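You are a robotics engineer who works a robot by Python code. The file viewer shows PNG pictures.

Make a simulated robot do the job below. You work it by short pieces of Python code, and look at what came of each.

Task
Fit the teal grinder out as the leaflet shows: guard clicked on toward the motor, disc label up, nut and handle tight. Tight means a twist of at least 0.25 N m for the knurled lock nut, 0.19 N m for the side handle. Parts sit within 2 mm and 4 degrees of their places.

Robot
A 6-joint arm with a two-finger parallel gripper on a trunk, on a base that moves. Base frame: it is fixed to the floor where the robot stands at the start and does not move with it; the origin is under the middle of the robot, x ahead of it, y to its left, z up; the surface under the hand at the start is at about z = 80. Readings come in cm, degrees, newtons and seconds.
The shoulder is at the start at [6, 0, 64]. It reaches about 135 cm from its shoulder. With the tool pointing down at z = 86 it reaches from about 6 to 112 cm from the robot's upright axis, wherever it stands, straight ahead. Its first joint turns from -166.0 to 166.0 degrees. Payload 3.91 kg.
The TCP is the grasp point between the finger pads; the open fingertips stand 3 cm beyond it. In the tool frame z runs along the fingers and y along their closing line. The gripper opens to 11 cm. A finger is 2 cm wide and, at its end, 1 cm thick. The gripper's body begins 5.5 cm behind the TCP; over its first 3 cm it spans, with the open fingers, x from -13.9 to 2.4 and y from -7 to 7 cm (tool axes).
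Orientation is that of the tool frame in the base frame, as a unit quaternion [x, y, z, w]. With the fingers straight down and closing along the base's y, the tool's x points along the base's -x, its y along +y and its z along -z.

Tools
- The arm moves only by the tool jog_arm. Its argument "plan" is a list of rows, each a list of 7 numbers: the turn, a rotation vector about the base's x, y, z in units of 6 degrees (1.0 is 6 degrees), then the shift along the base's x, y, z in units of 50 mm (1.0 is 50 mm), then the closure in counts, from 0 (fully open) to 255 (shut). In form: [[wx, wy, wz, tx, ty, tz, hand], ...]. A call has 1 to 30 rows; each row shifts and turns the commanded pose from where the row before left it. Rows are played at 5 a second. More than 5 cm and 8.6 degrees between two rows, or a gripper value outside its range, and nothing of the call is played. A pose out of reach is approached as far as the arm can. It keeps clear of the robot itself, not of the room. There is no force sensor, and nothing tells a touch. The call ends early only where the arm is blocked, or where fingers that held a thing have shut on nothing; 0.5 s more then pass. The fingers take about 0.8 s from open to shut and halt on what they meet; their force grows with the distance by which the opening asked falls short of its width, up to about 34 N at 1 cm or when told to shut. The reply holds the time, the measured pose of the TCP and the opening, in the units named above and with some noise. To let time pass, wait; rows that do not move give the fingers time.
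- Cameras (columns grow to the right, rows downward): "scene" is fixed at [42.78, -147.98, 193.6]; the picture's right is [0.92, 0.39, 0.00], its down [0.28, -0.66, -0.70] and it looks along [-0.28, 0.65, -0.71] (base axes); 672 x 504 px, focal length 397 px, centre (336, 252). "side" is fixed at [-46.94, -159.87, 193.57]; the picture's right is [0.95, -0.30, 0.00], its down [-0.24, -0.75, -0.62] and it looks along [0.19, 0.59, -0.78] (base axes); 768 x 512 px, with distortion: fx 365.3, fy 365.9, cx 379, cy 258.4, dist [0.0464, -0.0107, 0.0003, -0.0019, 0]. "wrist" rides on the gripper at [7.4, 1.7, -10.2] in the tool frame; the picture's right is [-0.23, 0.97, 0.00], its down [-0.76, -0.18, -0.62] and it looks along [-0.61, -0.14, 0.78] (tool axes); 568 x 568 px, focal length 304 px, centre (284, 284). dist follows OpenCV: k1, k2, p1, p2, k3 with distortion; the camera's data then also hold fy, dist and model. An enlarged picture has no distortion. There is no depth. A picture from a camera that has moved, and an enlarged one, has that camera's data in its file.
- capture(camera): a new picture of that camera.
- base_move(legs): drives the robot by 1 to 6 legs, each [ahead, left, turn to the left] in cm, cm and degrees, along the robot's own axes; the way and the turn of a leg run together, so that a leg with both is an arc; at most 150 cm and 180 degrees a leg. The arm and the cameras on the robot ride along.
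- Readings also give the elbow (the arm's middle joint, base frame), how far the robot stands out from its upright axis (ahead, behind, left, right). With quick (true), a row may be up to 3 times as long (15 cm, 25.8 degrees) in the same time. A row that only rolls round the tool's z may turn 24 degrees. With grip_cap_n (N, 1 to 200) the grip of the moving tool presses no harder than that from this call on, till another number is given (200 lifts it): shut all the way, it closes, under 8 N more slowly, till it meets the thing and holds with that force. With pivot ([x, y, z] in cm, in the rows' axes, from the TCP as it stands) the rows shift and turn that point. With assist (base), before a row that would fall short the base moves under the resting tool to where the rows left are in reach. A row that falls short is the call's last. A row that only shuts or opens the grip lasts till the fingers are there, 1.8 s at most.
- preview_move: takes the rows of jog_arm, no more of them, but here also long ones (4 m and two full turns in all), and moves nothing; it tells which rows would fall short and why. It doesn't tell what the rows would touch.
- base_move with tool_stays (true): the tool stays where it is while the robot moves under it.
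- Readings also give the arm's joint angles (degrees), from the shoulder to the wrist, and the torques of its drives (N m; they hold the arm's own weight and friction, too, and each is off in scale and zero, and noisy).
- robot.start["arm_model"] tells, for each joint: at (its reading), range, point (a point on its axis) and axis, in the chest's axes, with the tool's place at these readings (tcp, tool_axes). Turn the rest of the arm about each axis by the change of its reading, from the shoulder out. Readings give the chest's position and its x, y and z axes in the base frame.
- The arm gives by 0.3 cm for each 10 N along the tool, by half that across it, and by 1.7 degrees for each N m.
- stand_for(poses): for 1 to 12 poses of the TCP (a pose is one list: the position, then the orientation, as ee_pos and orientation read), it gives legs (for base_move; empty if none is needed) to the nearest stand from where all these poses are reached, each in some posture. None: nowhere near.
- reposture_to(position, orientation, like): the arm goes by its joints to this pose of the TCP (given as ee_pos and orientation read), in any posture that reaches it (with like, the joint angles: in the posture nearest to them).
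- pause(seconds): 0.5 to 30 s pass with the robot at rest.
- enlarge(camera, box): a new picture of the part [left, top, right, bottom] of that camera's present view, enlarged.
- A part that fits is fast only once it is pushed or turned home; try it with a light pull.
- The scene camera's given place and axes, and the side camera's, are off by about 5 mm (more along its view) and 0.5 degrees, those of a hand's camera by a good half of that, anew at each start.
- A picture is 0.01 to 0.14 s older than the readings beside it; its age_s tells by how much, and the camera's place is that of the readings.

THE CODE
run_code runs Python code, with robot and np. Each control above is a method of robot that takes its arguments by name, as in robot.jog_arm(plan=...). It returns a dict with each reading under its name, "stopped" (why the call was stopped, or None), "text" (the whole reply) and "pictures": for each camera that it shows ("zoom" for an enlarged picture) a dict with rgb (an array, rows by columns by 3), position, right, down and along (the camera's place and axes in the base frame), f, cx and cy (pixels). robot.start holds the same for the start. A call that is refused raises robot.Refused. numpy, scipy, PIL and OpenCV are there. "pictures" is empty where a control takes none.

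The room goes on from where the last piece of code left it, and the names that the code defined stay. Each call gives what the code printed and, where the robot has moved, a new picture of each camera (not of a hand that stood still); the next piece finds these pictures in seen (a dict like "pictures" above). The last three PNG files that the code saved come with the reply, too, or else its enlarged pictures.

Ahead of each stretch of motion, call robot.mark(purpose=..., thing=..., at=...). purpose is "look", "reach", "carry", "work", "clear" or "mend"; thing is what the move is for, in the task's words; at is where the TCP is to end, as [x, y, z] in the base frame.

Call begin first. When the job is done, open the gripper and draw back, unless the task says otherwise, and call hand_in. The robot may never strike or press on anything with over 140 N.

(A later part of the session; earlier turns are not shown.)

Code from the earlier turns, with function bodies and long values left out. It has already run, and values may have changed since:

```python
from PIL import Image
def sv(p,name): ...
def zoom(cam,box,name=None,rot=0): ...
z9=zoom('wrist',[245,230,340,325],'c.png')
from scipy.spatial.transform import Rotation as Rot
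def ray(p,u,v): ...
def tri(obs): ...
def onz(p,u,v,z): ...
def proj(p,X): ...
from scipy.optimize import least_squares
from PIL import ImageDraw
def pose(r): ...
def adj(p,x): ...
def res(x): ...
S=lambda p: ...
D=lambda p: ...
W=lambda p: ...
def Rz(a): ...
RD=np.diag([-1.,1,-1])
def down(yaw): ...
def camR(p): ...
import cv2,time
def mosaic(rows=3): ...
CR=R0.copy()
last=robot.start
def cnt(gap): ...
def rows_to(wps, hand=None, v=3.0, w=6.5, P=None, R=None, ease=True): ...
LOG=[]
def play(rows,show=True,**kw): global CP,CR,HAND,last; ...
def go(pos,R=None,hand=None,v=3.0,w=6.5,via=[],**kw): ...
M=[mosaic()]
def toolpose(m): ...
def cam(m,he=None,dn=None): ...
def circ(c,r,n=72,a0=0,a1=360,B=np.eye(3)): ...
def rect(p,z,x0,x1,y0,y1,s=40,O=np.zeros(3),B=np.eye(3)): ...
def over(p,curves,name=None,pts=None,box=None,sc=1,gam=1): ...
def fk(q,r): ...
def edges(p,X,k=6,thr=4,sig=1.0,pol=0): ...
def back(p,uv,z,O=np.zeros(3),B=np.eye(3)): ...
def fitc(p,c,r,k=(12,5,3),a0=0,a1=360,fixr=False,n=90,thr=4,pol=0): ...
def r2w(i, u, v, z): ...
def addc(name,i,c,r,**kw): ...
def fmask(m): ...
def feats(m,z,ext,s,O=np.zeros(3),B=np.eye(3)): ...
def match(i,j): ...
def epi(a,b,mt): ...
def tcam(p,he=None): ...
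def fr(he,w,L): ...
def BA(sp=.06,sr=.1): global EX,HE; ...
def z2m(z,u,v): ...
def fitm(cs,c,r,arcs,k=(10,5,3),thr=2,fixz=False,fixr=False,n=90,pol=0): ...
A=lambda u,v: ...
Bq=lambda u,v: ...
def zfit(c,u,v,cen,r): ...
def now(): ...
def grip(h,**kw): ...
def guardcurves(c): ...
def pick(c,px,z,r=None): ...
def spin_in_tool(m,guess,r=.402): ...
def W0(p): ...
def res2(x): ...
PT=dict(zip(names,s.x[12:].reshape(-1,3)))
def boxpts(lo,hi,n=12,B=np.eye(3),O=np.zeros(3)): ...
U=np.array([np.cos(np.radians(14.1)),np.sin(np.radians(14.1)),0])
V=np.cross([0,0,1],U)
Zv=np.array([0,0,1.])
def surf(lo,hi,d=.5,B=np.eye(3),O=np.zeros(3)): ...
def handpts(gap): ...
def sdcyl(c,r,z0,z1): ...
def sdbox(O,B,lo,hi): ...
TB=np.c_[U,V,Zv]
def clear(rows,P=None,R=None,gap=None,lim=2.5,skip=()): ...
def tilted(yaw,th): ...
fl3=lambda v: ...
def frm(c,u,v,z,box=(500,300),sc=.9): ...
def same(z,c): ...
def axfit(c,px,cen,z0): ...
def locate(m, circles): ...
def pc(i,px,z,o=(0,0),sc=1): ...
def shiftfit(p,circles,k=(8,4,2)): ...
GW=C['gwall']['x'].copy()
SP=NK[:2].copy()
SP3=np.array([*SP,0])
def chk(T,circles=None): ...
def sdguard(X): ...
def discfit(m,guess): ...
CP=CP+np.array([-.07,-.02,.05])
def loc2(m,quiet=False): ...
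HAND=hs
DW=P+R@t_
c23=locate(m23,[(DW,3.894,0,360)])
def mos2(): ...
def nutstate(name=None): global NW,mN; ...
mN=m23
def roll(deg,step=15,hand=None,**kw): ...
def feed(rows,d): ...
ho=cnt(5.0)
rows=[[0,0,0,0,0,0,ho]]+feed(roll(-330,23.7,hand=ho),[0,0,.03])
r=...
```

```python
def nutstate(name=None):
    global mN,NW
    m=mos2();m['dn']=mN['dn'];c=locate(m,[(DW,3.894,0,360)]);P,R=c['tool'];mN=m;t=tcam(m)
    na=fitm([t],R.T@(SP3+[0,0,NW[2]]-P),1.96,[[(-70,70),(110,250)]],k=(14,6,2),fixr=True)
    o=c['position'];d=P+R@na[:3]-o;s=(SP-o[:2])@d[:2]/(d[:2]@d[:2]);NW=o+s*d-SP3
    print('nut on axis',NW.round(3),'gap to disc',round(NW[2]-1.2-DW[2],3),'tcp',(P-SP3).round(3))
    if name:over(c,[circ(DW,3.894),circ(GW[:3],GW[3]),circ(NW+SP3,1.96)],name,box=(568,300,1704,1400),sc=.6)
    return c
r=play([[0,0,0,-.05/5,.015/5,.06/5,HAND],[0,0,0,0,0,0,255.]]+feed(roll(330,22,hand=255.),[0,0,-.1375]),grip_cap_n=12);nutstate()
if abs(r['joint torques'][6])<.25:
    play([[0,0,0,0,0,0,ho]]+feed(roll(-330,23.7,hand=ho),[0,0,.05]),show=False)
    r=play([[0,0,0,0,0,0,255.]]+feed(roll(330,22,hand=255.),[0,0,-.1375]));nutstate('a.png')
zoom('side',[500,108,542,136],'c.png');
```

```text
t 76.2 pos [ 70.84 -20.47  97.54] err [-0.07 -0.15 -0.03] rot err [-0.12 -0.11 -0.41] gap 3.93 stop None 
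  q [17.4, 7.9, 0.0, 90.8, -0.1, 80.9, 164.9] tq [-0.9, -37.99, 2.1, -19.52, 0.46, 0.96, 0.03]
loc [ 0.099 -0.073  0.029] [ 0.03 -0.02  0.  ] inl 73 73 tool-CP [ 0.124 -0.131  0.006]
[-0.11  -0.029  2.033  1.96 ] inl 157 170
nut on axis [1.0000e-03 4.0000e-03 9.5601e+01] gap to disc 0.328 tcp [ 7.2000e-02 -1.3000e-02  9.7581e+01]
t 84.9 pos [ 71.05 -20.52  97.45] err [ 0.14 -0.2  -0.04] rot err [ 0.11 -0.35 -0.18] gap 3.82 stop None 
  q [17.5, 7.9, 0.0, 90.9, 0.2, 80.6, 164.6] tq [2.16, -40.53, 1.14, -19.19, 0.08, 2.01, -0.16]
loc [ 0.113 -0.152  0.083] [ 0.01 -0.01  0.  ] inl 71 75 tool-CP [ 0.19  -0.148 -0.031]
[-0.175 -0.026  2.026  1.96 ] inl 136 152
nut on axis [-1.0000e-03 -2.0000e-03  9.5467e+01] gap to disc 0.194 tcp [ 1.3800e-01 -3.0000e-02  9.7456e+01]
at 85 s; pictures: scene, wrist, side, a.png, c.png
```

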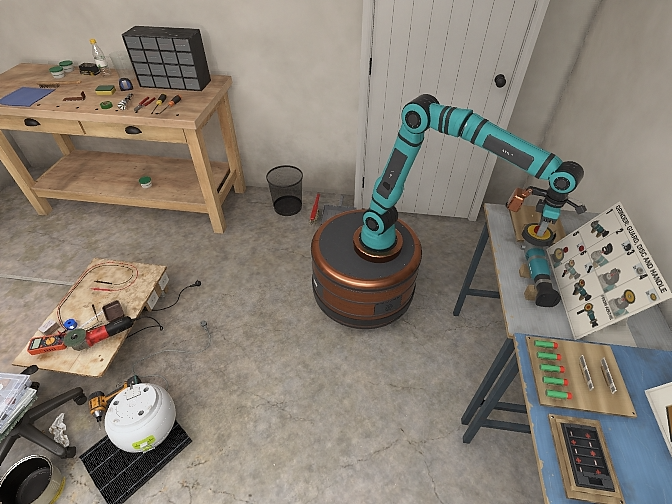

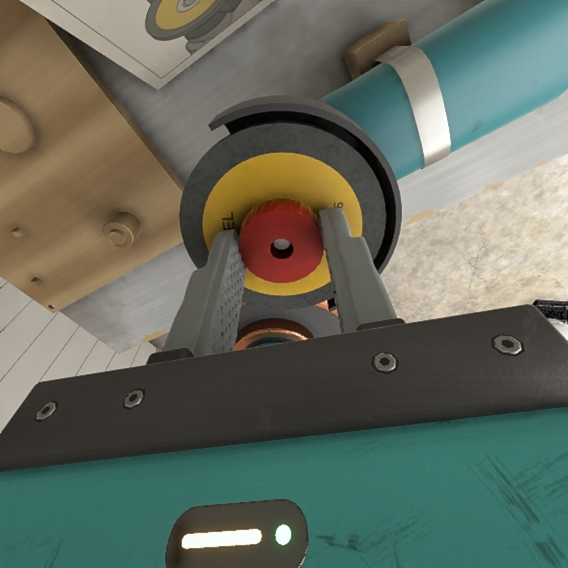

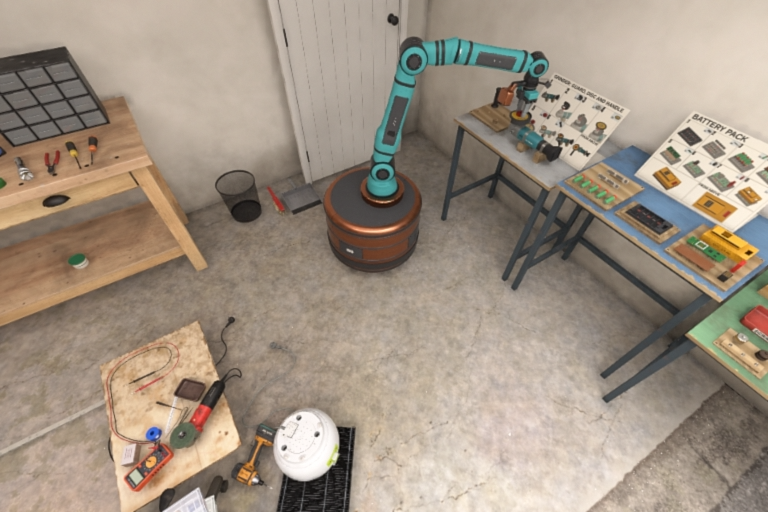

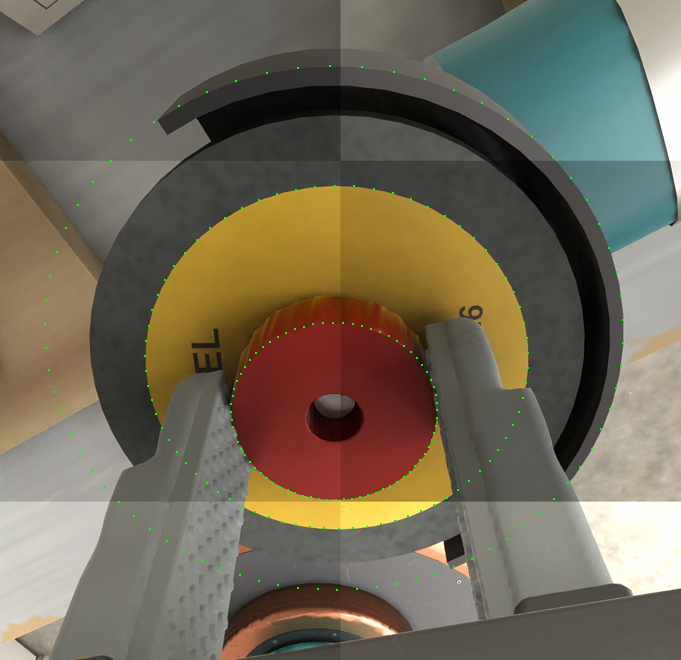

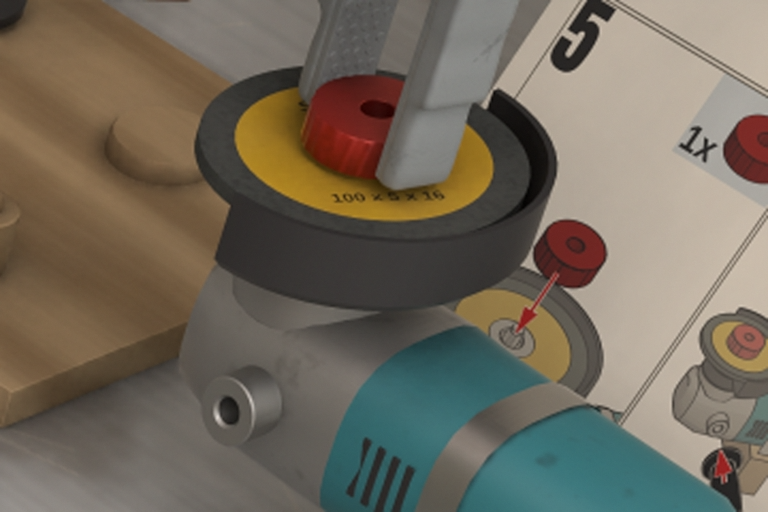

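```python
play([[0,0,0,0,0,0,ho]]+feed(roll(-330,23.7,hand=ho),[-.05,.04,.07]));c=nutstate();off=(c['tool'][0]-SP3)*[1,1,0]
pre=[[0,0,0,*map(float,-off*.8/5),HAND]] if np.linalg.norm(off)>.07 else []
r=play(pre+[[0,0,0,0,0,0,255.]]+feed(roll(220,22,hand=255.),[0,0,-.092]));nutstate()
if abs(r['joint torques'][6]+.07)<.22:
    r=play(feed(roll(110,14),[0,0,-.046]));nutstate()
over(mN,[],'a.png',box=(568,300,1704,1400),sc=.6);
```

```text
t 89.1 pos [ 70.91 -20.25  97.54] err [ 0.05  0.03 -0.02] rot err [0.14 0.08 0.06] gap 5.03 stop None 
  q [17.5, 8.0, 0.0, 90.7, 0.3, 81.3, -165.6] tq [0.11, -36.7, 2.11, -20.13, 0.3, 0.5, -0.05]
loc [ 0.073 -0.178  0.031] [-0.02  0.01  0.  ] inl 71 74 tool-CP [ 0.062 -0.162  0.056]
[-0.009 -0.033  2.234  1.96 ] inl 155 167
nut on axis [-1.0000e-03 -1.0000e-03  9.5459e+01] gap to disc 0.186 tcp [-4.1000e-02 -4.0000e-03  9.7613e+01]
t 93.1 pos [ 71.06 -20.51  97.52] err [ 0.2  -0.23  0.05] rot err [-0.4  -0.56 -0.34] gap 3.84 stop None 
  q [17.4, 7.9, 0.0, 90.9, -0.3, 80.6, 54.9] tq [-2.6, -38.56, 1.88, -17.75, 1.15, 1.25, -0.06]
loc [0.04  0.076 0.057] [-0.    0.03 -0.  ] inl 72 73 tool-CP [ 0.097 -0.135  0.078]
[-0.057 -0.029  2.261  1.96 ] inl 150 165
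nut on axis [-3.0000e-03 -0.0000e+00  9.5368e+01] gap to disc 0.095 tcp [-6.0000e-03  2.3000e-02  9.7544e+01]
t 95.3 pos [ 70.91 -20.41  97.43] err [ 0.05 -0.13  0.01] rot err [-0.   -0.11 -0.41] gap 3.84 stop None 
  q [17.5, 7.9, 0.0, 90.9, 0.0, 80.9, 164.8] tq [0.51, -36.89, 2.36, -19.18, 0.74, 1.08, -0.08]
loc [ 0.271 -0.065 -0.086] [-0.01 -0.02  0.  ] inl 72 73 tool-CP [ 0.123 -0.177  0.064]
[-0.058 -0.029  2.214  1.96 ] inl 158 168
nut on axis [-0.0000e+00 -1.0000e-03  9.5327e+01] gap to disc 0.054 tcp [ 2.0000e-02 -1.9000e-02  9.7484e+01]
at 95 s; pictures: scene, wrist, side, a.png
```

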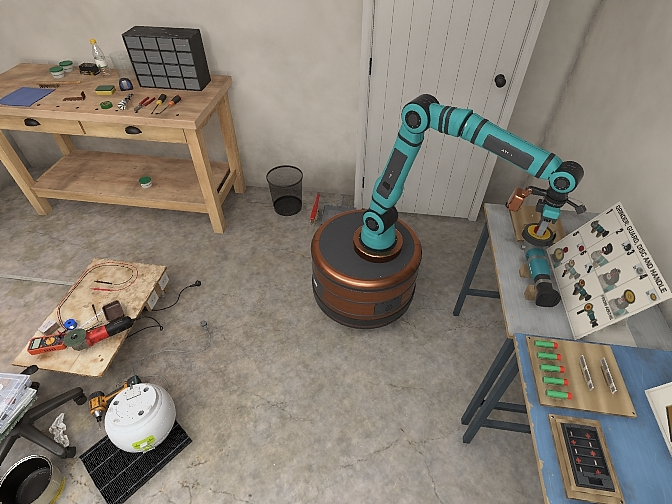

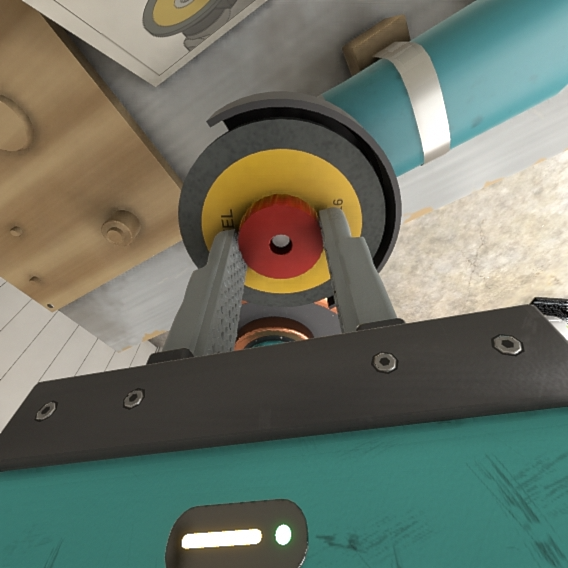

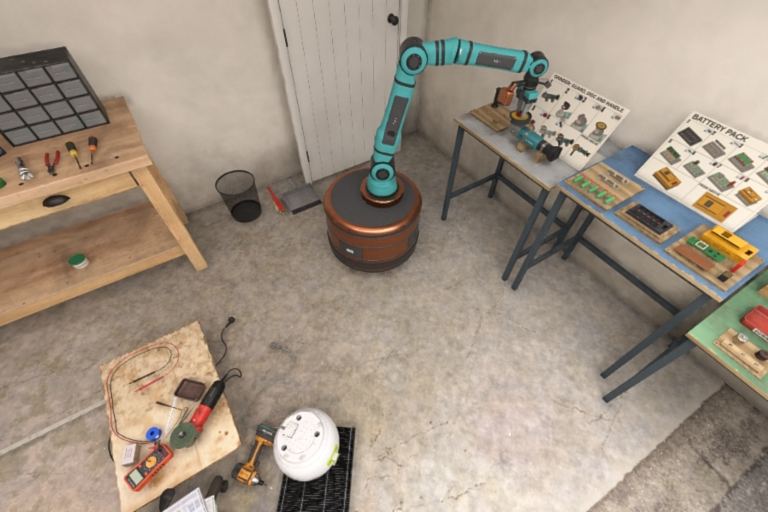

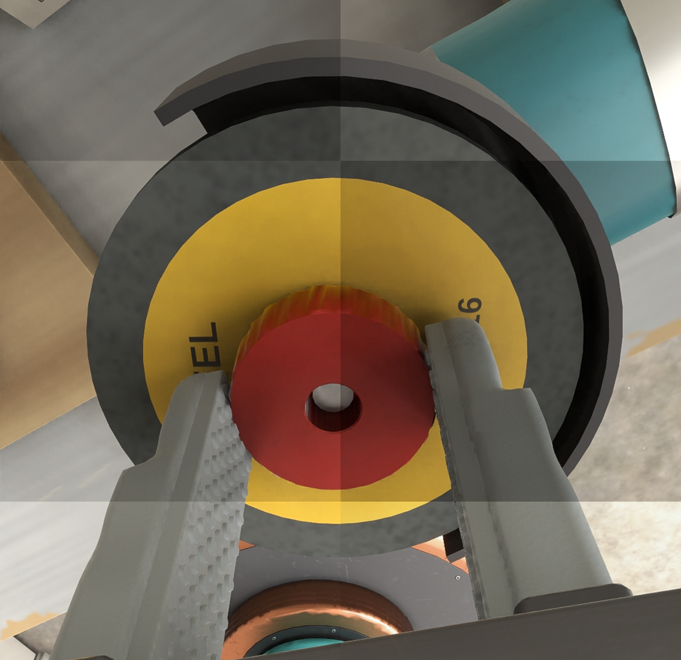

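```python
t7=np.array([l[2]['joint torques'][6] for l in LOG]);T0=np.median(t7);print('free J7',T0,t7.std())
play([[0,0,0,0,0,0,ho]]+feed(roll(-330,23.7,hand=ho),[0.02,0,-.04]),show=False)
r=play([[0,0,0,0,0,0,255.]]+feed(roll(110,20,hand=255.),[0,0,-.046]));nutstate();tot=110;NI=[mN]
while abs(r['joint torques'][6]-T0)<.2 and tot<300:
    r=play(feed(roll(30,10),[0,0,-.012]));tot+=30;nutstate();NI.append(mN)
print(tot)
Image.fromarray(np.hstack([np.array(over(m,[],box=(880,720,1380,1200),gam=.7)) for m in NI[-3:]])).save('a.png')
```

```text
free J7 -0.07 0.06778294082748175
t 102.3 pos [ 71.06 -20.41  97.36] err [ 0.18 -0.13  0.03] rot err [ 0.   -0.36 -0.08] gap 3.83 stop None 
  q [17.4, 7.8, 0.0, 91.1, 0.1, 80.4, -55.4] tq [2.8, -40.51, 1.53, -19.1, 0.28, 1.66, 0.02]
loc [-0.087 -0.172  0.014] [-0.02 -0.01 -0.  ] inl 72 73 tool-CP [ 0.056 -0.128  0.046]
[-0.048 -0.042  2.202  1.96 ] inl 149 161
nut on axis [-1.0000e-03  2.0000e-03  9.5272e+01] gap to disc -0.001 tcp [-2.700e-02  3.000e-02  9.738e+01]
t 103.5 pos [ 70.92 -20.46  97.26] err [ 0.04 -0.18 -0.06] rot err [-0.19 -0.59  0.15] gap 3.87 stop None 
  q [17.5, 7.8, 0.0, 91.1, 0.0, 80.4, -25.5] tq [-0.01, -41.03, 1.95, -19.89, 0.32, 1.28, 0.14]
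loc [ 0.018 -0.105  0.073] [-0.   -0.02 -0.  ] inl 71 73 tool-CP [-0.013 -0.148  0.047]
[-0.137 -0.032  2.199  1.96 ] inl 158 166
nut on axis [-0.    -0.    95.263] gap to disc -0.01 tcp [-9.6000e-02  1.0000e-02  9.7368e+01]
140
at 104 s; pictures: scene, wrist, side, a.png
```

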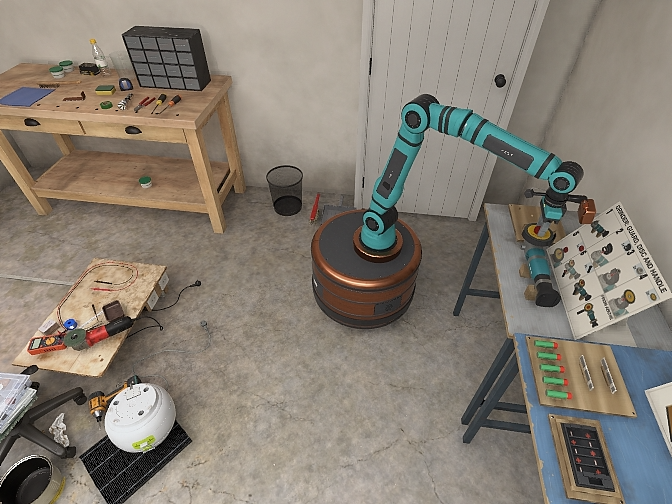

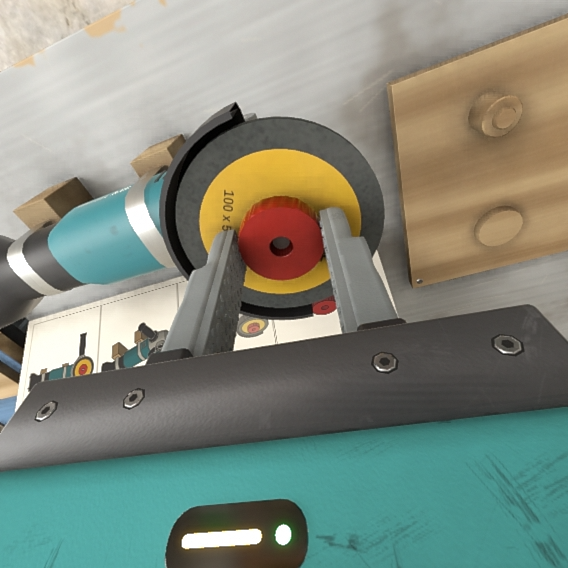

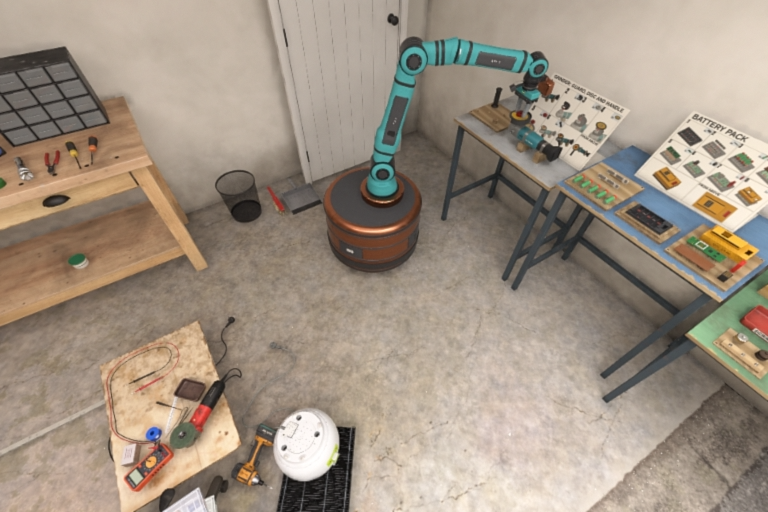

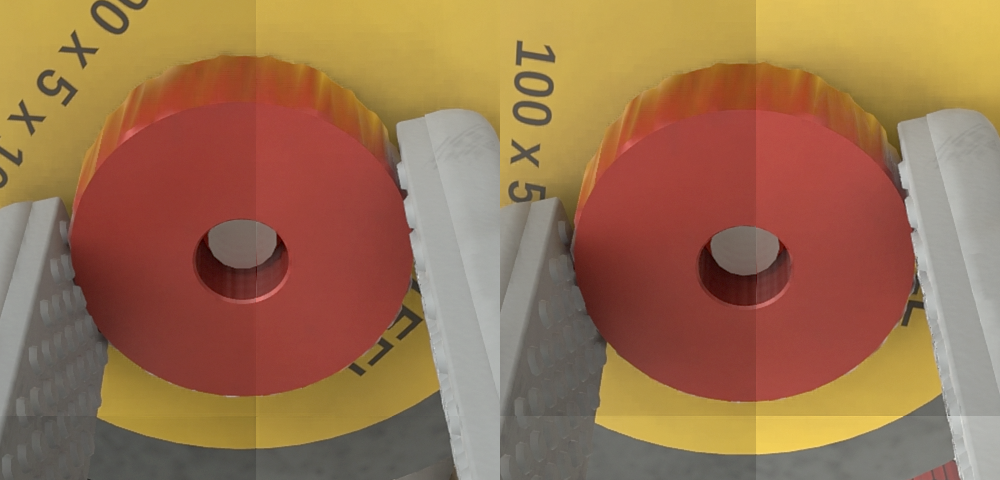

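```python
r=play([[0,0,0,0,0,0,255.]]+roll(12,5),grip_cap_n=25);nutstate();tot+=12;NI.append(mN);n=0
while r['joint torques'][6]-T0<.42 and n<3:
    r=play(roll(12,5));tot+=12;nutstate();NI.append(mN);n+=1
print(tot)
Image.fromarray(np.hstack([np.array(over(m,[],box=(880,720,1380,1200),gam=.7)) for m in NI[-3:]])).save('a.png')
```

```text
t 105.0 pos [ 70.87 -20.45  97.26] err [-0.01 -0.17 -0.06] rot err [-0.25 -0.45  0.33] gap 3.83 stop None 
  q [17.4, 7.8, 0.0, 91.2, -0.2, 80.4, -13.8] tq [0.63, -40.06, 2.06, -20.68, 0.67, 0.63, 0.19]
loc [-0.136 -0.009 -0.018] [-0.03  0.05 -0.  ] inl 72 74 tool-CP [-0.062 -0.12   0.045]
[-0.191 -0.036  2.206  1.96 ] inl 156 164
nut on axis [-0.0000e+00 -1.0000e-03  9.5259e+01] gap to disc -0.014 tcp [-1.4500e-01  3.8000e-02  9.7366e+01]
t 106.2 pos [ 70.84 -20.48  97.34] err [-0.04 -0.2   0.02] rot err [0.   0.   0.37] gap 3.92 stop None 
  q [17.5, 7.9, 0.0, 91.0, 0.1, 80.8, -1.9] tq [2.29, -36.83, 1.87, -20.44, 0.38, 0.09, -0.06]
loc [-0.095  0.074  0.034] [-0.02 -0.02  0.  ] inl 74 74 tool-CP [-0.121 -0.088  0.068]
[-0.256 -0.028  2.19   1.96 ] inl 165 168
nut on axis [-1.0000e-03 -1.0000e-03  9.5268e+01] gap to disc -0.005 tcp [-2.0400e-01  7.0000e-02  9.7389e+01]
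t 107.4 pos [ 70.81 -20.43  97.35] err [-0.07 -0.15  0.03] rot err [-0.03 -0.11  0.46] gap 3.81 stop None 
  q [17.4, 7.9, 0.0, 91.1, -0.1, 80.8, 10.2] tq [0.02, -36.09, 2.25, -20.36, 0.26, -0.37, 0.03]
loc [-0.054  0.15  -0.008] [-0.02 -0.06  0.  ] inl 71 73 tool-CP [-0.147 -0.012  0.084]
[-0.314 -0.033  2.21   1.96 ] inl 149 157
nut on axis [-1.000e-03 -1.000e-03  9.527e+01] gap to disc -0.003 tcp [-0.23   0.146 97.405]
t 108.5 pos [ 70.88 -20.44  97.34] err [-0.   -0.16  0.02] rot err [0.08 0.22 0.85] gap 3.89 stop None 
  q [17.4, 8.0, 0.0, 90.9, 0.0, 81.1, 21.8] tq [0.78, -36.67, 2.04, -19.88, 0.67, 0.08, 0.19]
loc [-0.064 -0.06   0.028] [-0.03 -0.01 -0.  ] inl 74 75 tool-CP [-0.052 -0.016  0.075]
[-0.233 -0.032  2.172  1.96 ] inl 156 165
nut on axis [-1.0000e-03 -1.0000e-03  9.5273e+01] gap to disc -0.0 tcp [-0.135  0.142 97.396]
188
at 108 s; pictures: scene, wrist, side, a.png
```

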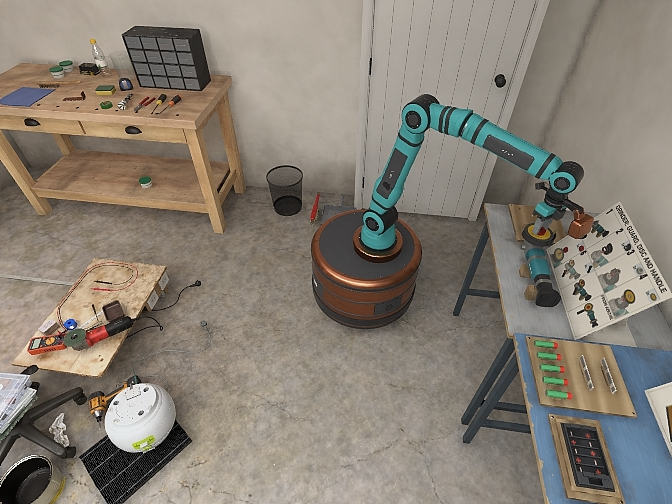

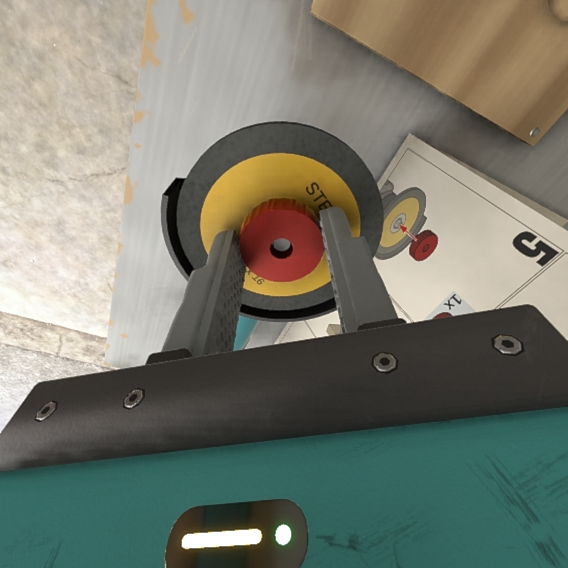

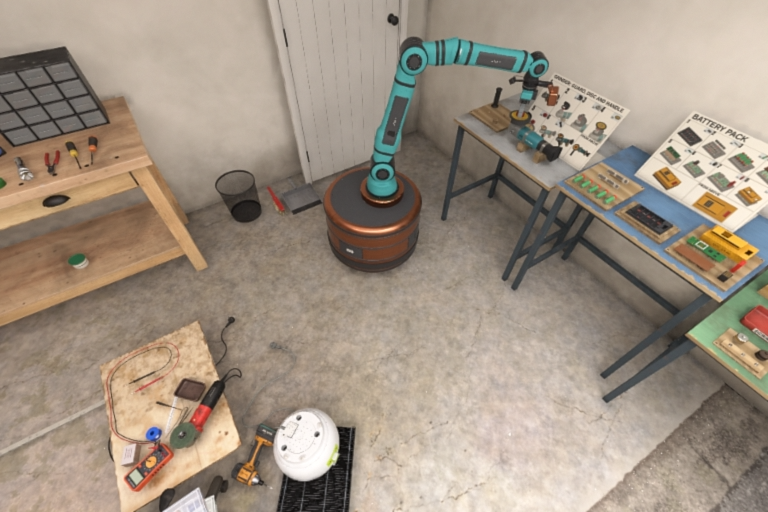

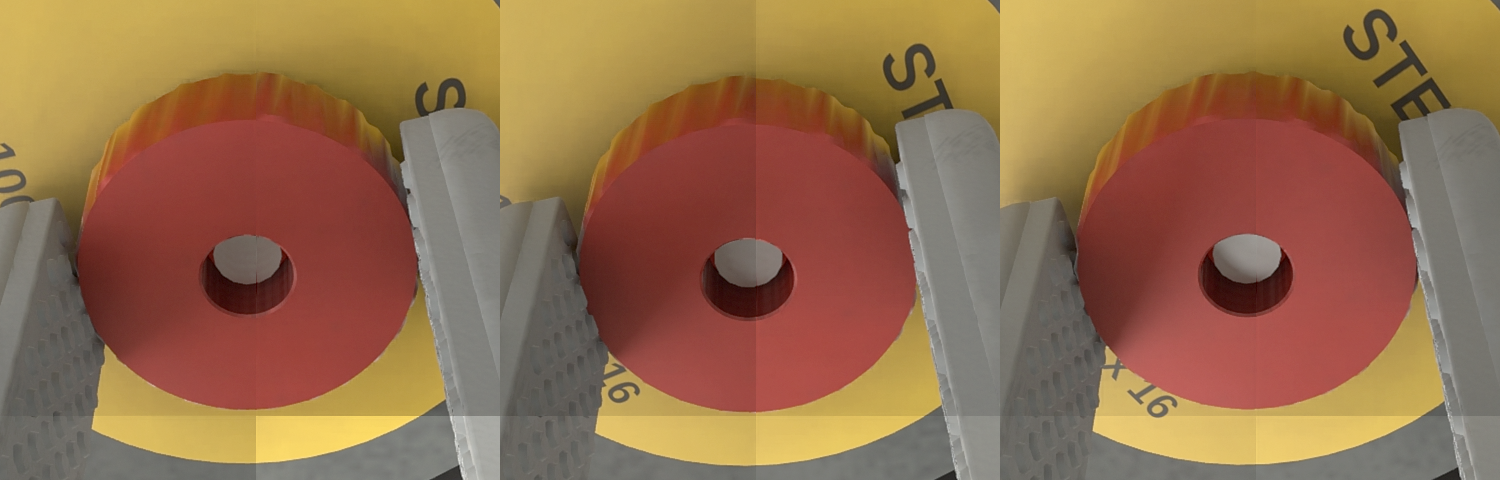

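```python
def unwrap(m,r0,r1,z0,z1,n=40,a=np.arange(60,260,.125)):
    c=cam(m);A_,Tt=np.meshgrid(np.radians(a),np.linspace(0,1,n));rr=r0+(r1-r0)*Tt;zz=z0+(z1-z0)*Tt
    uv=proj(c,np.c_[(SP[0]+rr*np.cos(A_)).ravel(),(SP[1]+rr*np.sin(A_)).ravel(),zz.ravel()])-.5
    return cv2.remap(m['rgb'],uv[:,0].reshape(A_.shape).astype('f4'),uv[:,1].reshape(A_.shape).astype('f4'),cv2.INTER_CUBIC)
ims=[np.vstack([unwrap(m,1.8,2.0,95.27,95.27,30),unwrap(m,2.0,2.0,95.27,93.8,110),np.zeros((6,1600,3),'u1')]) for m in NI]
Image.fromarray(np.vstack(ims)).save('a.png')
for l in LOG[-9:]:
    p,R=pose(l[2]);print(Rot.from_matrix(l[1]@RD.T).as_euler('zyx',degrees=True)[0].round(1),l[2]['joint angles'][0]+l[2]['joint angles'][6],l[2]['joint torques'][6],l[2]['finger_gap'])
```

```text
-72.0 72.3 -0.06 3.84
178.0 182.3 -0.08 3.84
148.0 -148.3 -0.06 5.05
38.0 -38.0 0.02 3.83
8.0 -8.0 0.14 3.87
-4.0 3.599999999999998 0.19 3.83
-16.0 15.6 -0.06 3.92
-28.0 27.599999999999998 0.03 3.81
-40.0 39.2 0.19 3.89
at 108 s; pictures: a.png
```

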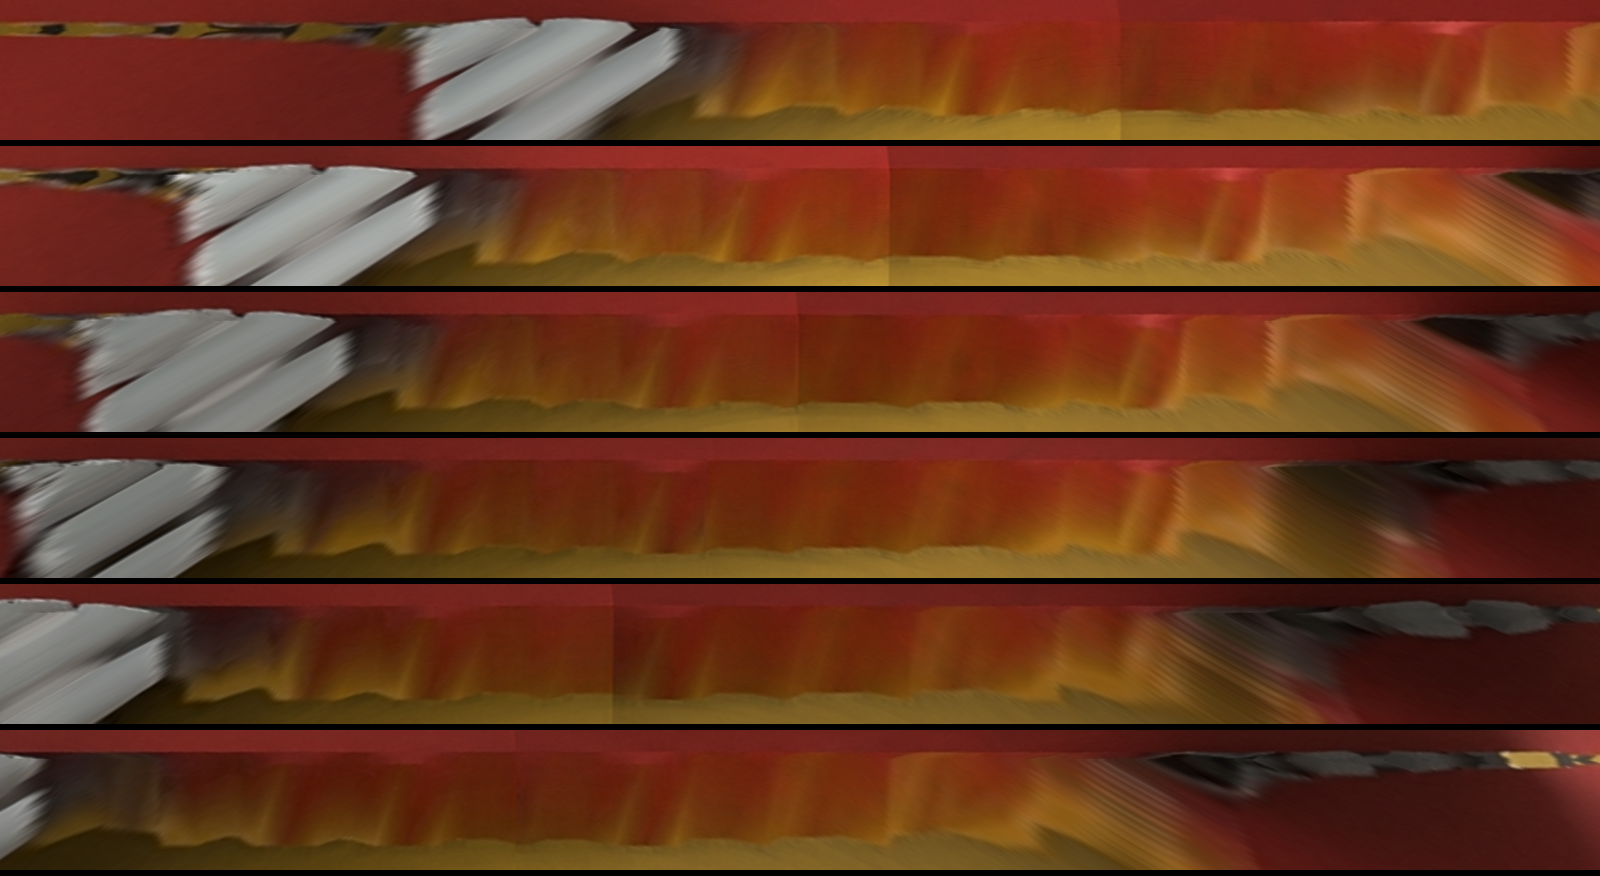

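```python
play([[0,0,0,0,0,0,cnt(4.6)]]+roll(-7,7,hand=cnt(4.6))+[[0,0,0,0,0,0,255.]],grip_cap_n=200);nutstate();NI.append(mN)
for n in range(3):
    r=play(roll(12,5));nutstate();NI.append(mN)
    if r['joint torques'][6]-T0>.5 or r['finger_gap']>3.87:break
ims=[np.vstack([unwrap(m,1.8,2.0,95.27,95.27,30,a=np.arange(30,230,.125)),unwrap(m,2.0,2.0,95.27,93.8,110,a=np.arange(30,230,.125)),np.zeros((6,1600,3),'u1')]) for m in NI[5:]]
Image.fromarray(np.vstack(ims)).save('a.png')
```

```text
t 109.9 pos [ 70.89 -20.45  97.37] err [ 0.01 -0.17  0.05] rot err [-0.01  0.36 -0.24] gap 3.8 stop None 
  q [17.4, 8.1, 0.0, 90.8, -0.1, 81.2, 15.8] tq [0.2, -35.8, 2.6, -20.88, 0.63, -0.38, -0.33]
loc [-0.041  0.065  0.011] [-0.01  0.02 -0.  ] inl 72 73 tool-CP [-0.06  -0.034  0.094]
[-0.223 -0.03   2.191  1.96 ] inl 149 159
nut on axis [-1.0000e-03 -1.0000e-03  9.5268e+01] gap to disc -0.005 tcp [-0.143  0.124 97.415]
t 111.1 pos [ 70.89 -20.25  97.29] err [ 0.01  0.03 -0.03] rot err [-0.02  0.26  1.21] gap 3.84 stop None 
  q [17.4, 8.1, 0.0, 90.8, 0.0, 81.2, 26.4] tq [0.34, -37.16, 1.86, -19.83, 0.54, -0.14, 0.5]
loc [ 0.072  0.244 -0.012] [-0.  0.  0.] inl 73 74 tool-CP [-0.008 -0.035  0.087]
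[-0.187 -0.031  2.182  1.96 ] inl 150 167
nut on axis [-3.0000e-03 -2.0000e-03  9.5271e+01] gap to disc -0.002 tcp [-9.1000e-02  1.2300e-01  9.7409e+01]
at 111 s; pictures: scene, wrist, side, a.png
```

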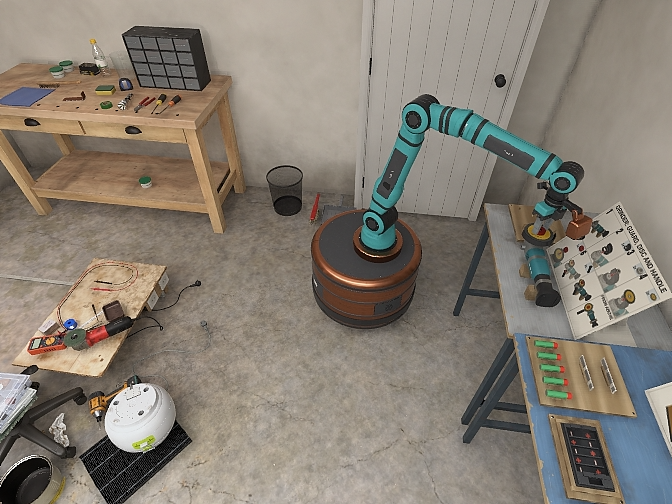

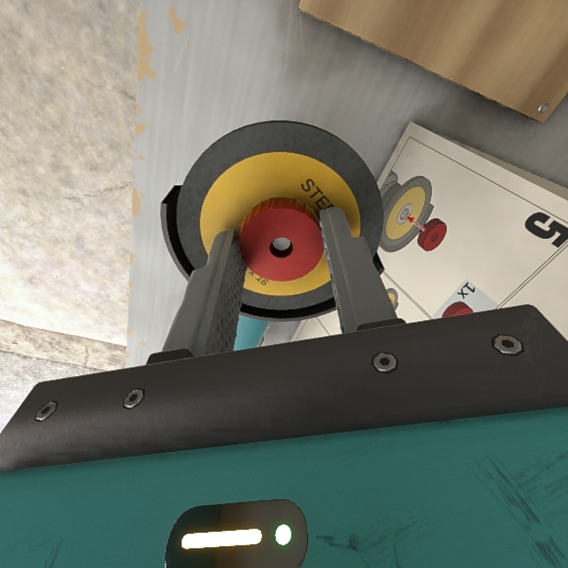

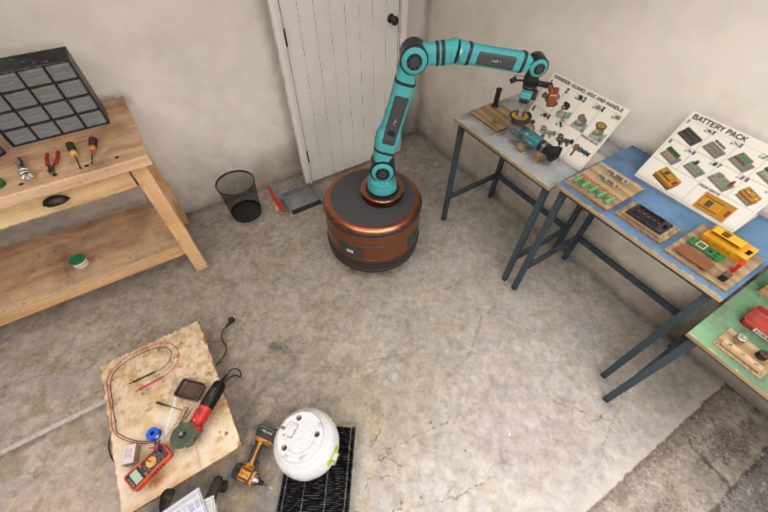

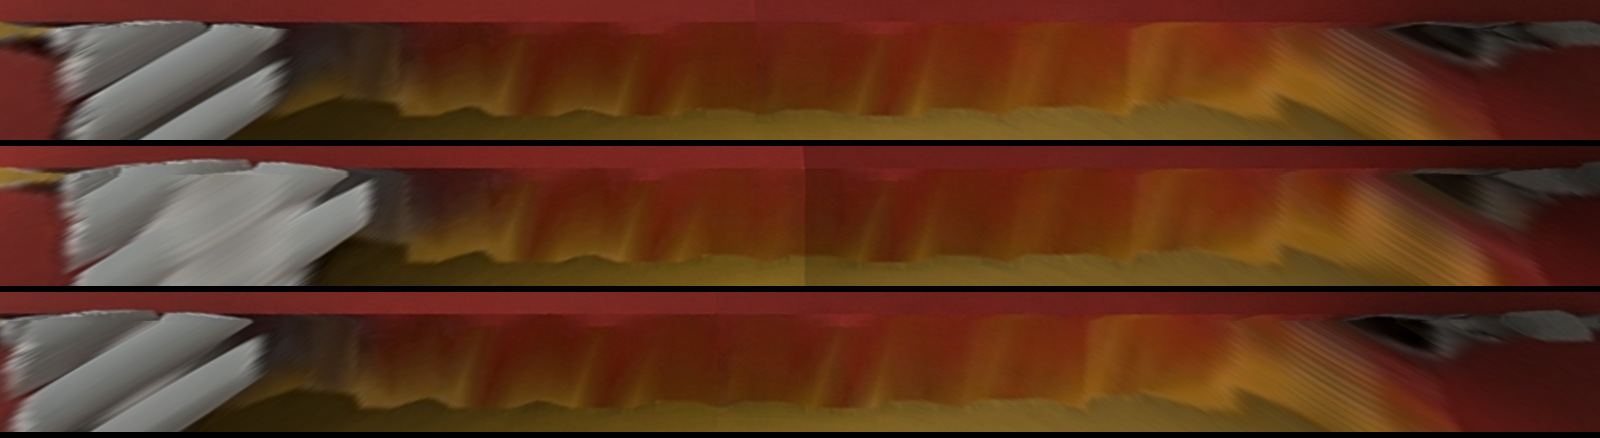

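```python
cs=[cam(m) for m in M];c0,c1,c2,c3,c4,c5,c6,c7=cs
B0=tri([A(1093,172),Bq(1187,166)])[0];print(B0,np.degrees(np.arctan2(*(B0[:2]-SP)[::-1])))
def axB(az,el):
    a=np.array([np.cos(az)*np.cos(el),np.sin(az)*np.cos(el),np.sin(el)]);x=np.cross(Zv,a);x/=np.linalg.norm(x);return np.c_[x,np.cross(a,x),a]
Bb=axB(np.radians(29),0);ims=[]
for c in(c0,c1,c4):
    u,v=proj(c,B0+Bb[:,2]*.5)[0]
    ims.append(np.array(over(c,[circ(B0,.42,24,B=Bb),circ(B0+Bb[:,2]*.05,1.0,40,B=Bb),circ(B0+Bb[:,2]*1.2,1.0,40,B=Bb)],box=(int(u)-90,int(v)-90,int(u)+90,int(v)+90),sc=3.3)))
Image.fromarray(np.hstack(ims)).save('a.png')
ha=S(zoom('scene',[532,188,572,218]));hb=D(zoom('side',[478,84,517,110]));ha['cx']+=.14;ha['cy']+=1.6;hb['cx']-=.9;hb['cy']+=2.5
HT=PT['htop']+[0,0,.17]
def side(c,cen,z0=80.5,z1=92.5,s=70):
    d=np.r_[cen[:2]-c['position'][:2],0];d/=np.linalg.norm(d);x=np.cross(d,Zv);return rect(c,0,-3,3,z0,z1,s,np.r_[cen[:2],0],np.c_[x,Zv,np.cross(x,Zv)])
im=Image.fromarray((255*(np.hstack([side(c,HT) for c in(ha,hb,c23,c0)])/255)**.6).astype('u1'));d=ImageDraw.Draw(im)
for z in range(81,93):d.line([0,(92.5-z)*70,12,(92.5-z)*70],fill='red');d.text((14,(92.5-z)*70-5),str(z),fill='red')
im.save('b.png')
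```

```text
[ 67.02 -22.58  87.25] -151.50452072884548
at 111 s; pictures: a.png, b.png
```

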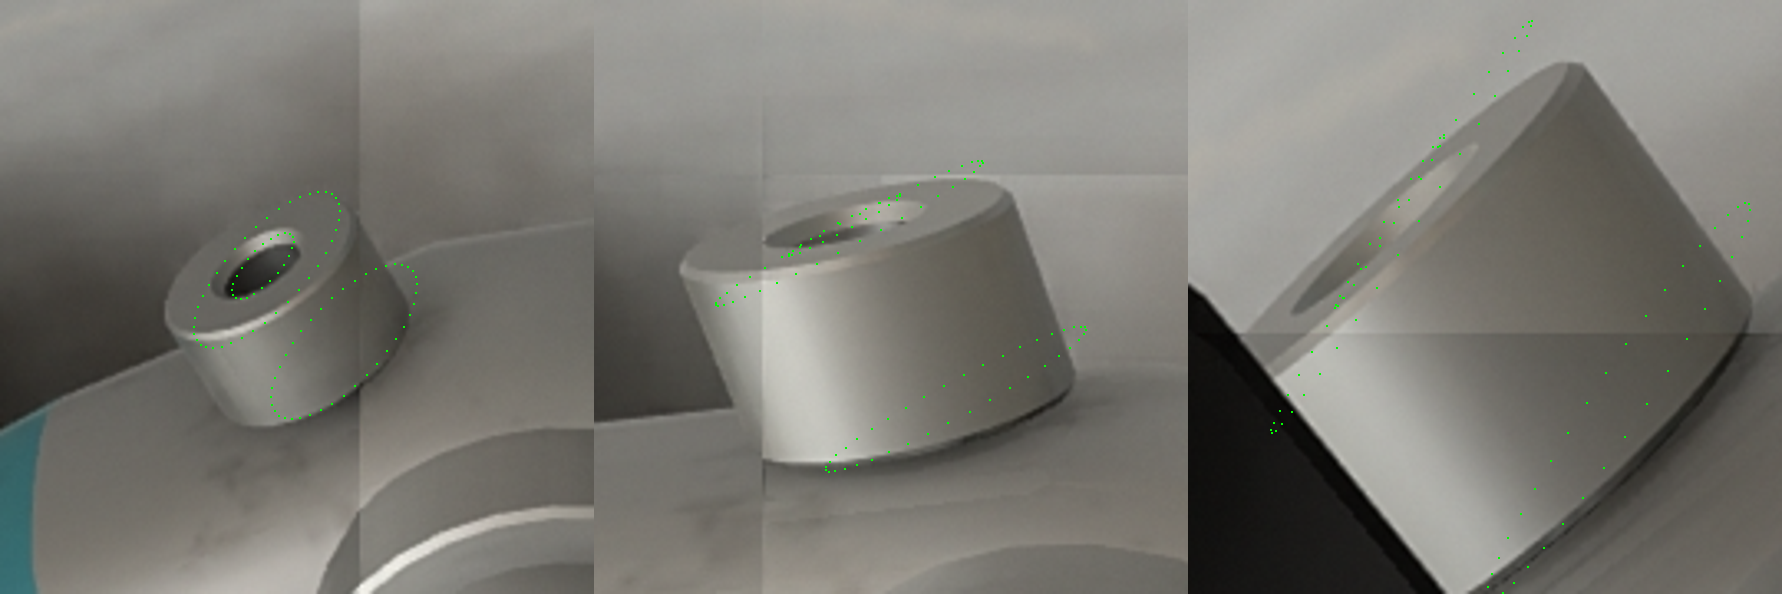

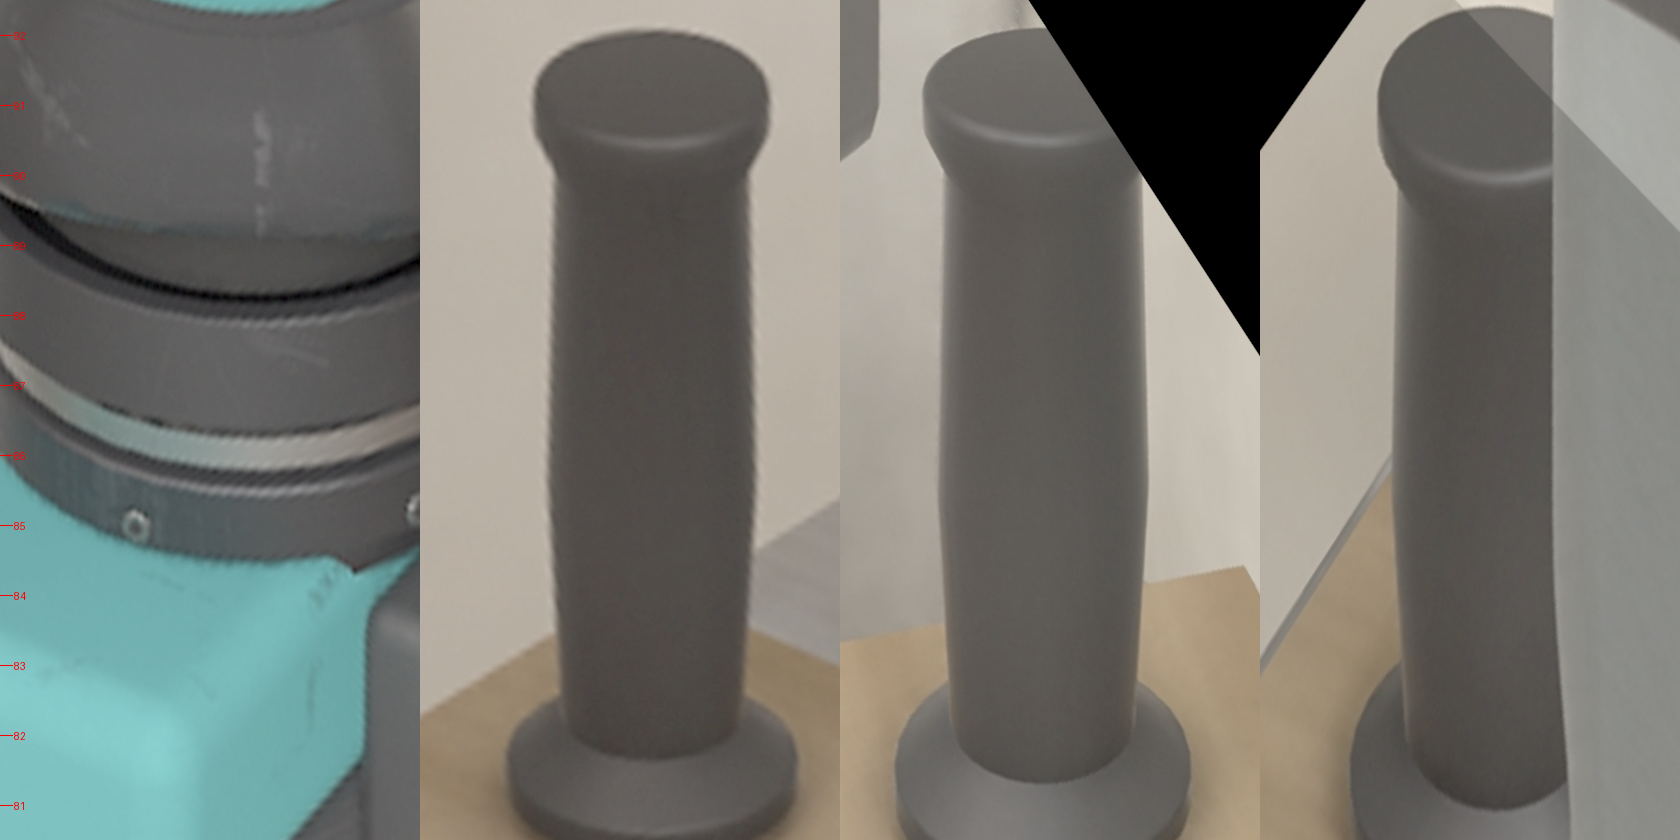

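```python
z9c=same(z9,c0)
x=np.r_[B0,np.radians(14.1),0,.5,1.0]
def cres(c,e,cen,B,r):
    uv=proj(c,circ(cen,r,360,B=B));t=np.roll(uv,-1,0)-np.roll(uv,1,0);n=np.c_[t[:,1],-t[:,0]];n/=np.linalg.norm(n,axis=1)[:,None]
    i=((e[:,None]-uv[None])**2).sum(2).argmin(1);return ((e-uv[i])*n[i]).sum(1)
vs=[z9c,c1,c4]
for k in(4,3,2):
    Bb=axB(*x[3:5]);E=[(c,edges(c,circ(x[:3],x[5],50,B=Bb),k,2.5),5) for c in vs]+[(c,edges(c,circ(x[:3],x[6],40,200,340,B=Bb),k,1.5),6) for c in vs]
    s=least_squares(lambda x:np.concatenate([cres(c,e,x[:3],axB(*x[3:5]),x[j]) for c,e,j in E if len(e)]),x,loss='cauchy',f_scale=.5);x=s.x
    print(x[:3].round(3),np.degrees(x[3:5]).round(2),x[5:].round(3),(abs(s.fun)<.7).sum(),len(s.fun))
BS=x[:3].copy();Bb=axB(np.radians(14.1),0);ims=[];print((BS-SP3)@TB)
for c in vs:
    u,v=proj(c,B0+Bb[:,2]*.5)[0]
    ims.append(np.array(over(c,[circ(BS,x[5],24,B=Bb),circ(BS+Bb[:,2]*.05,1.05,40,B=Bb),circ(BS+Bb[:,2]*1.2,1.05,40,B=Bb)],box=(int(u)-90,int(v)-90,int(u)+90,int(v)+90),sc=3.3)))
Image.fromarray(np.hstack(ims)).save('a.png')
# handle centre from the silhouettes' offsets
Am=[];bm=[]
for c,o in((hb,(652-630)/70),(c23,(1043-1050)/70),(c0,(1393+105-1470)/70)):
    d=np.r_[HT[:2]-c['position'][:2],0];d/=np.linalg.norm(d);Am.append(np.cross(d,Zv)[:2]);bm.append(o)
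sol=np.linalg.lstsq(np.array(Am),bm,rcond=None)[0];HC=HT[:2]+sol;print(HC,np.array(Am)@sol-bm)
def ik(P,R,q,rd=None):
    rd=rd or last;idx=[0,1,3,4,5,6]
    def f(y):
        qq=np.zeros(7);qq[idx]=y;p,Rm=fk(qq,rd);return np.r_[p-P,Rot.from_matrix(Rm@R.T).as_rotvec()*30]
    s=least_squares(f,np.array(q)[idx],method='lm');qq=np.zeros(7);qq[idx]=s.x;return qq
def simq(rows,P=None,R=None,q=None,every=3):
    P=(CP if P is None else P).copy();R=CR if R is None else R;q=last['joint angles'] if q is None else q
    for i,x in enumerate(rows):
        R=Rot.from_rotvec(np.radians(np.array(x[:3])*6)).as_matrix()@R;P=P+5*np.array(x[3:6]);q=ik(P,R,q)
        if i%every==0 or i==len(rows)-1:print(i,P.round(1),q.round(0))
    return q
RH=down(-75.9);TH=np.array([*HC,88.2]);q=simq(rows_to([(TH+[0,0,10],RH),(TH,RH)]),every=99)
RI=np.c_[V,Zv,U];print(np.linalg.det(RI));TI=BS-U*(6.8+1.2+2)
q2=simq(rows_to([(TH+[0,0,7],RH),(TI+[-3,8,6],Rot.from_rotvec(V*.25).as_matrix()@RI),(TI,RI)],P=TH,R=RH),TH,RH,q,2)
```

```text
[ 67.059 -22.644  87.094] [14.09 -0.03] [0.532 1.035] 139 179
[ 67.06  -22.648  87.096] [14.11 -0.02] [0.533 1.038] 187 200
[ 67.059 -22.647  87.097] [14.09  0.  ] [0.533 1.039] 199 208
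[-4.32481782 -1.1906715  87.09703536]
[77.22182583  9.9095592 ] [-0.01842825  0.00529423  0.01436774]
0 [ 71.2 -18.9  97.4] [16.  8.  0. 91. -0. 81. 30.]
14 [77.2  9.9 88.2] [-8. 13.  0. 94. -0. 73. 84.]
0.9999999999999999
0 [77.2  9.9 89.7] [-8. 13.  0. 93. -0. 74. 84.]
2 [77.   9.6 95.2] [-8. 12.  0. 89.  0. 79. 84.]
4 [73.2  5.2 94.8] [ -4.   3.   0. 100.   3.  64.  79.]
6 [69.4  0.7 94.5] [  1.  -4.   0. 110.   9.  49.  70.]
8 [65.6 -3.8 94.1] [  8. -10.   0. 119.  23.  37.  54.]
10 [61.8 -8.3 93.8] [ 17. -15.   0. 126.  49.  32.  25.]
12 [ 58.  -12.7  93.4] [ 27. -17.   0. 133.  79.  36.  -8.]
14 [ 54.4 -17.2  93. ] [ 37. -17.   0. 138.  98.  50. -29.]
16 [ 56.1 -21.7  89.6] [ 41.  -9.   0. 139. 109.  60. -43.]
18 [ 57.4 -25.1  87.1] [ 44.  -2.   0. 139. 114.  68. -51.]
at 111 s; pictures: a.png
```

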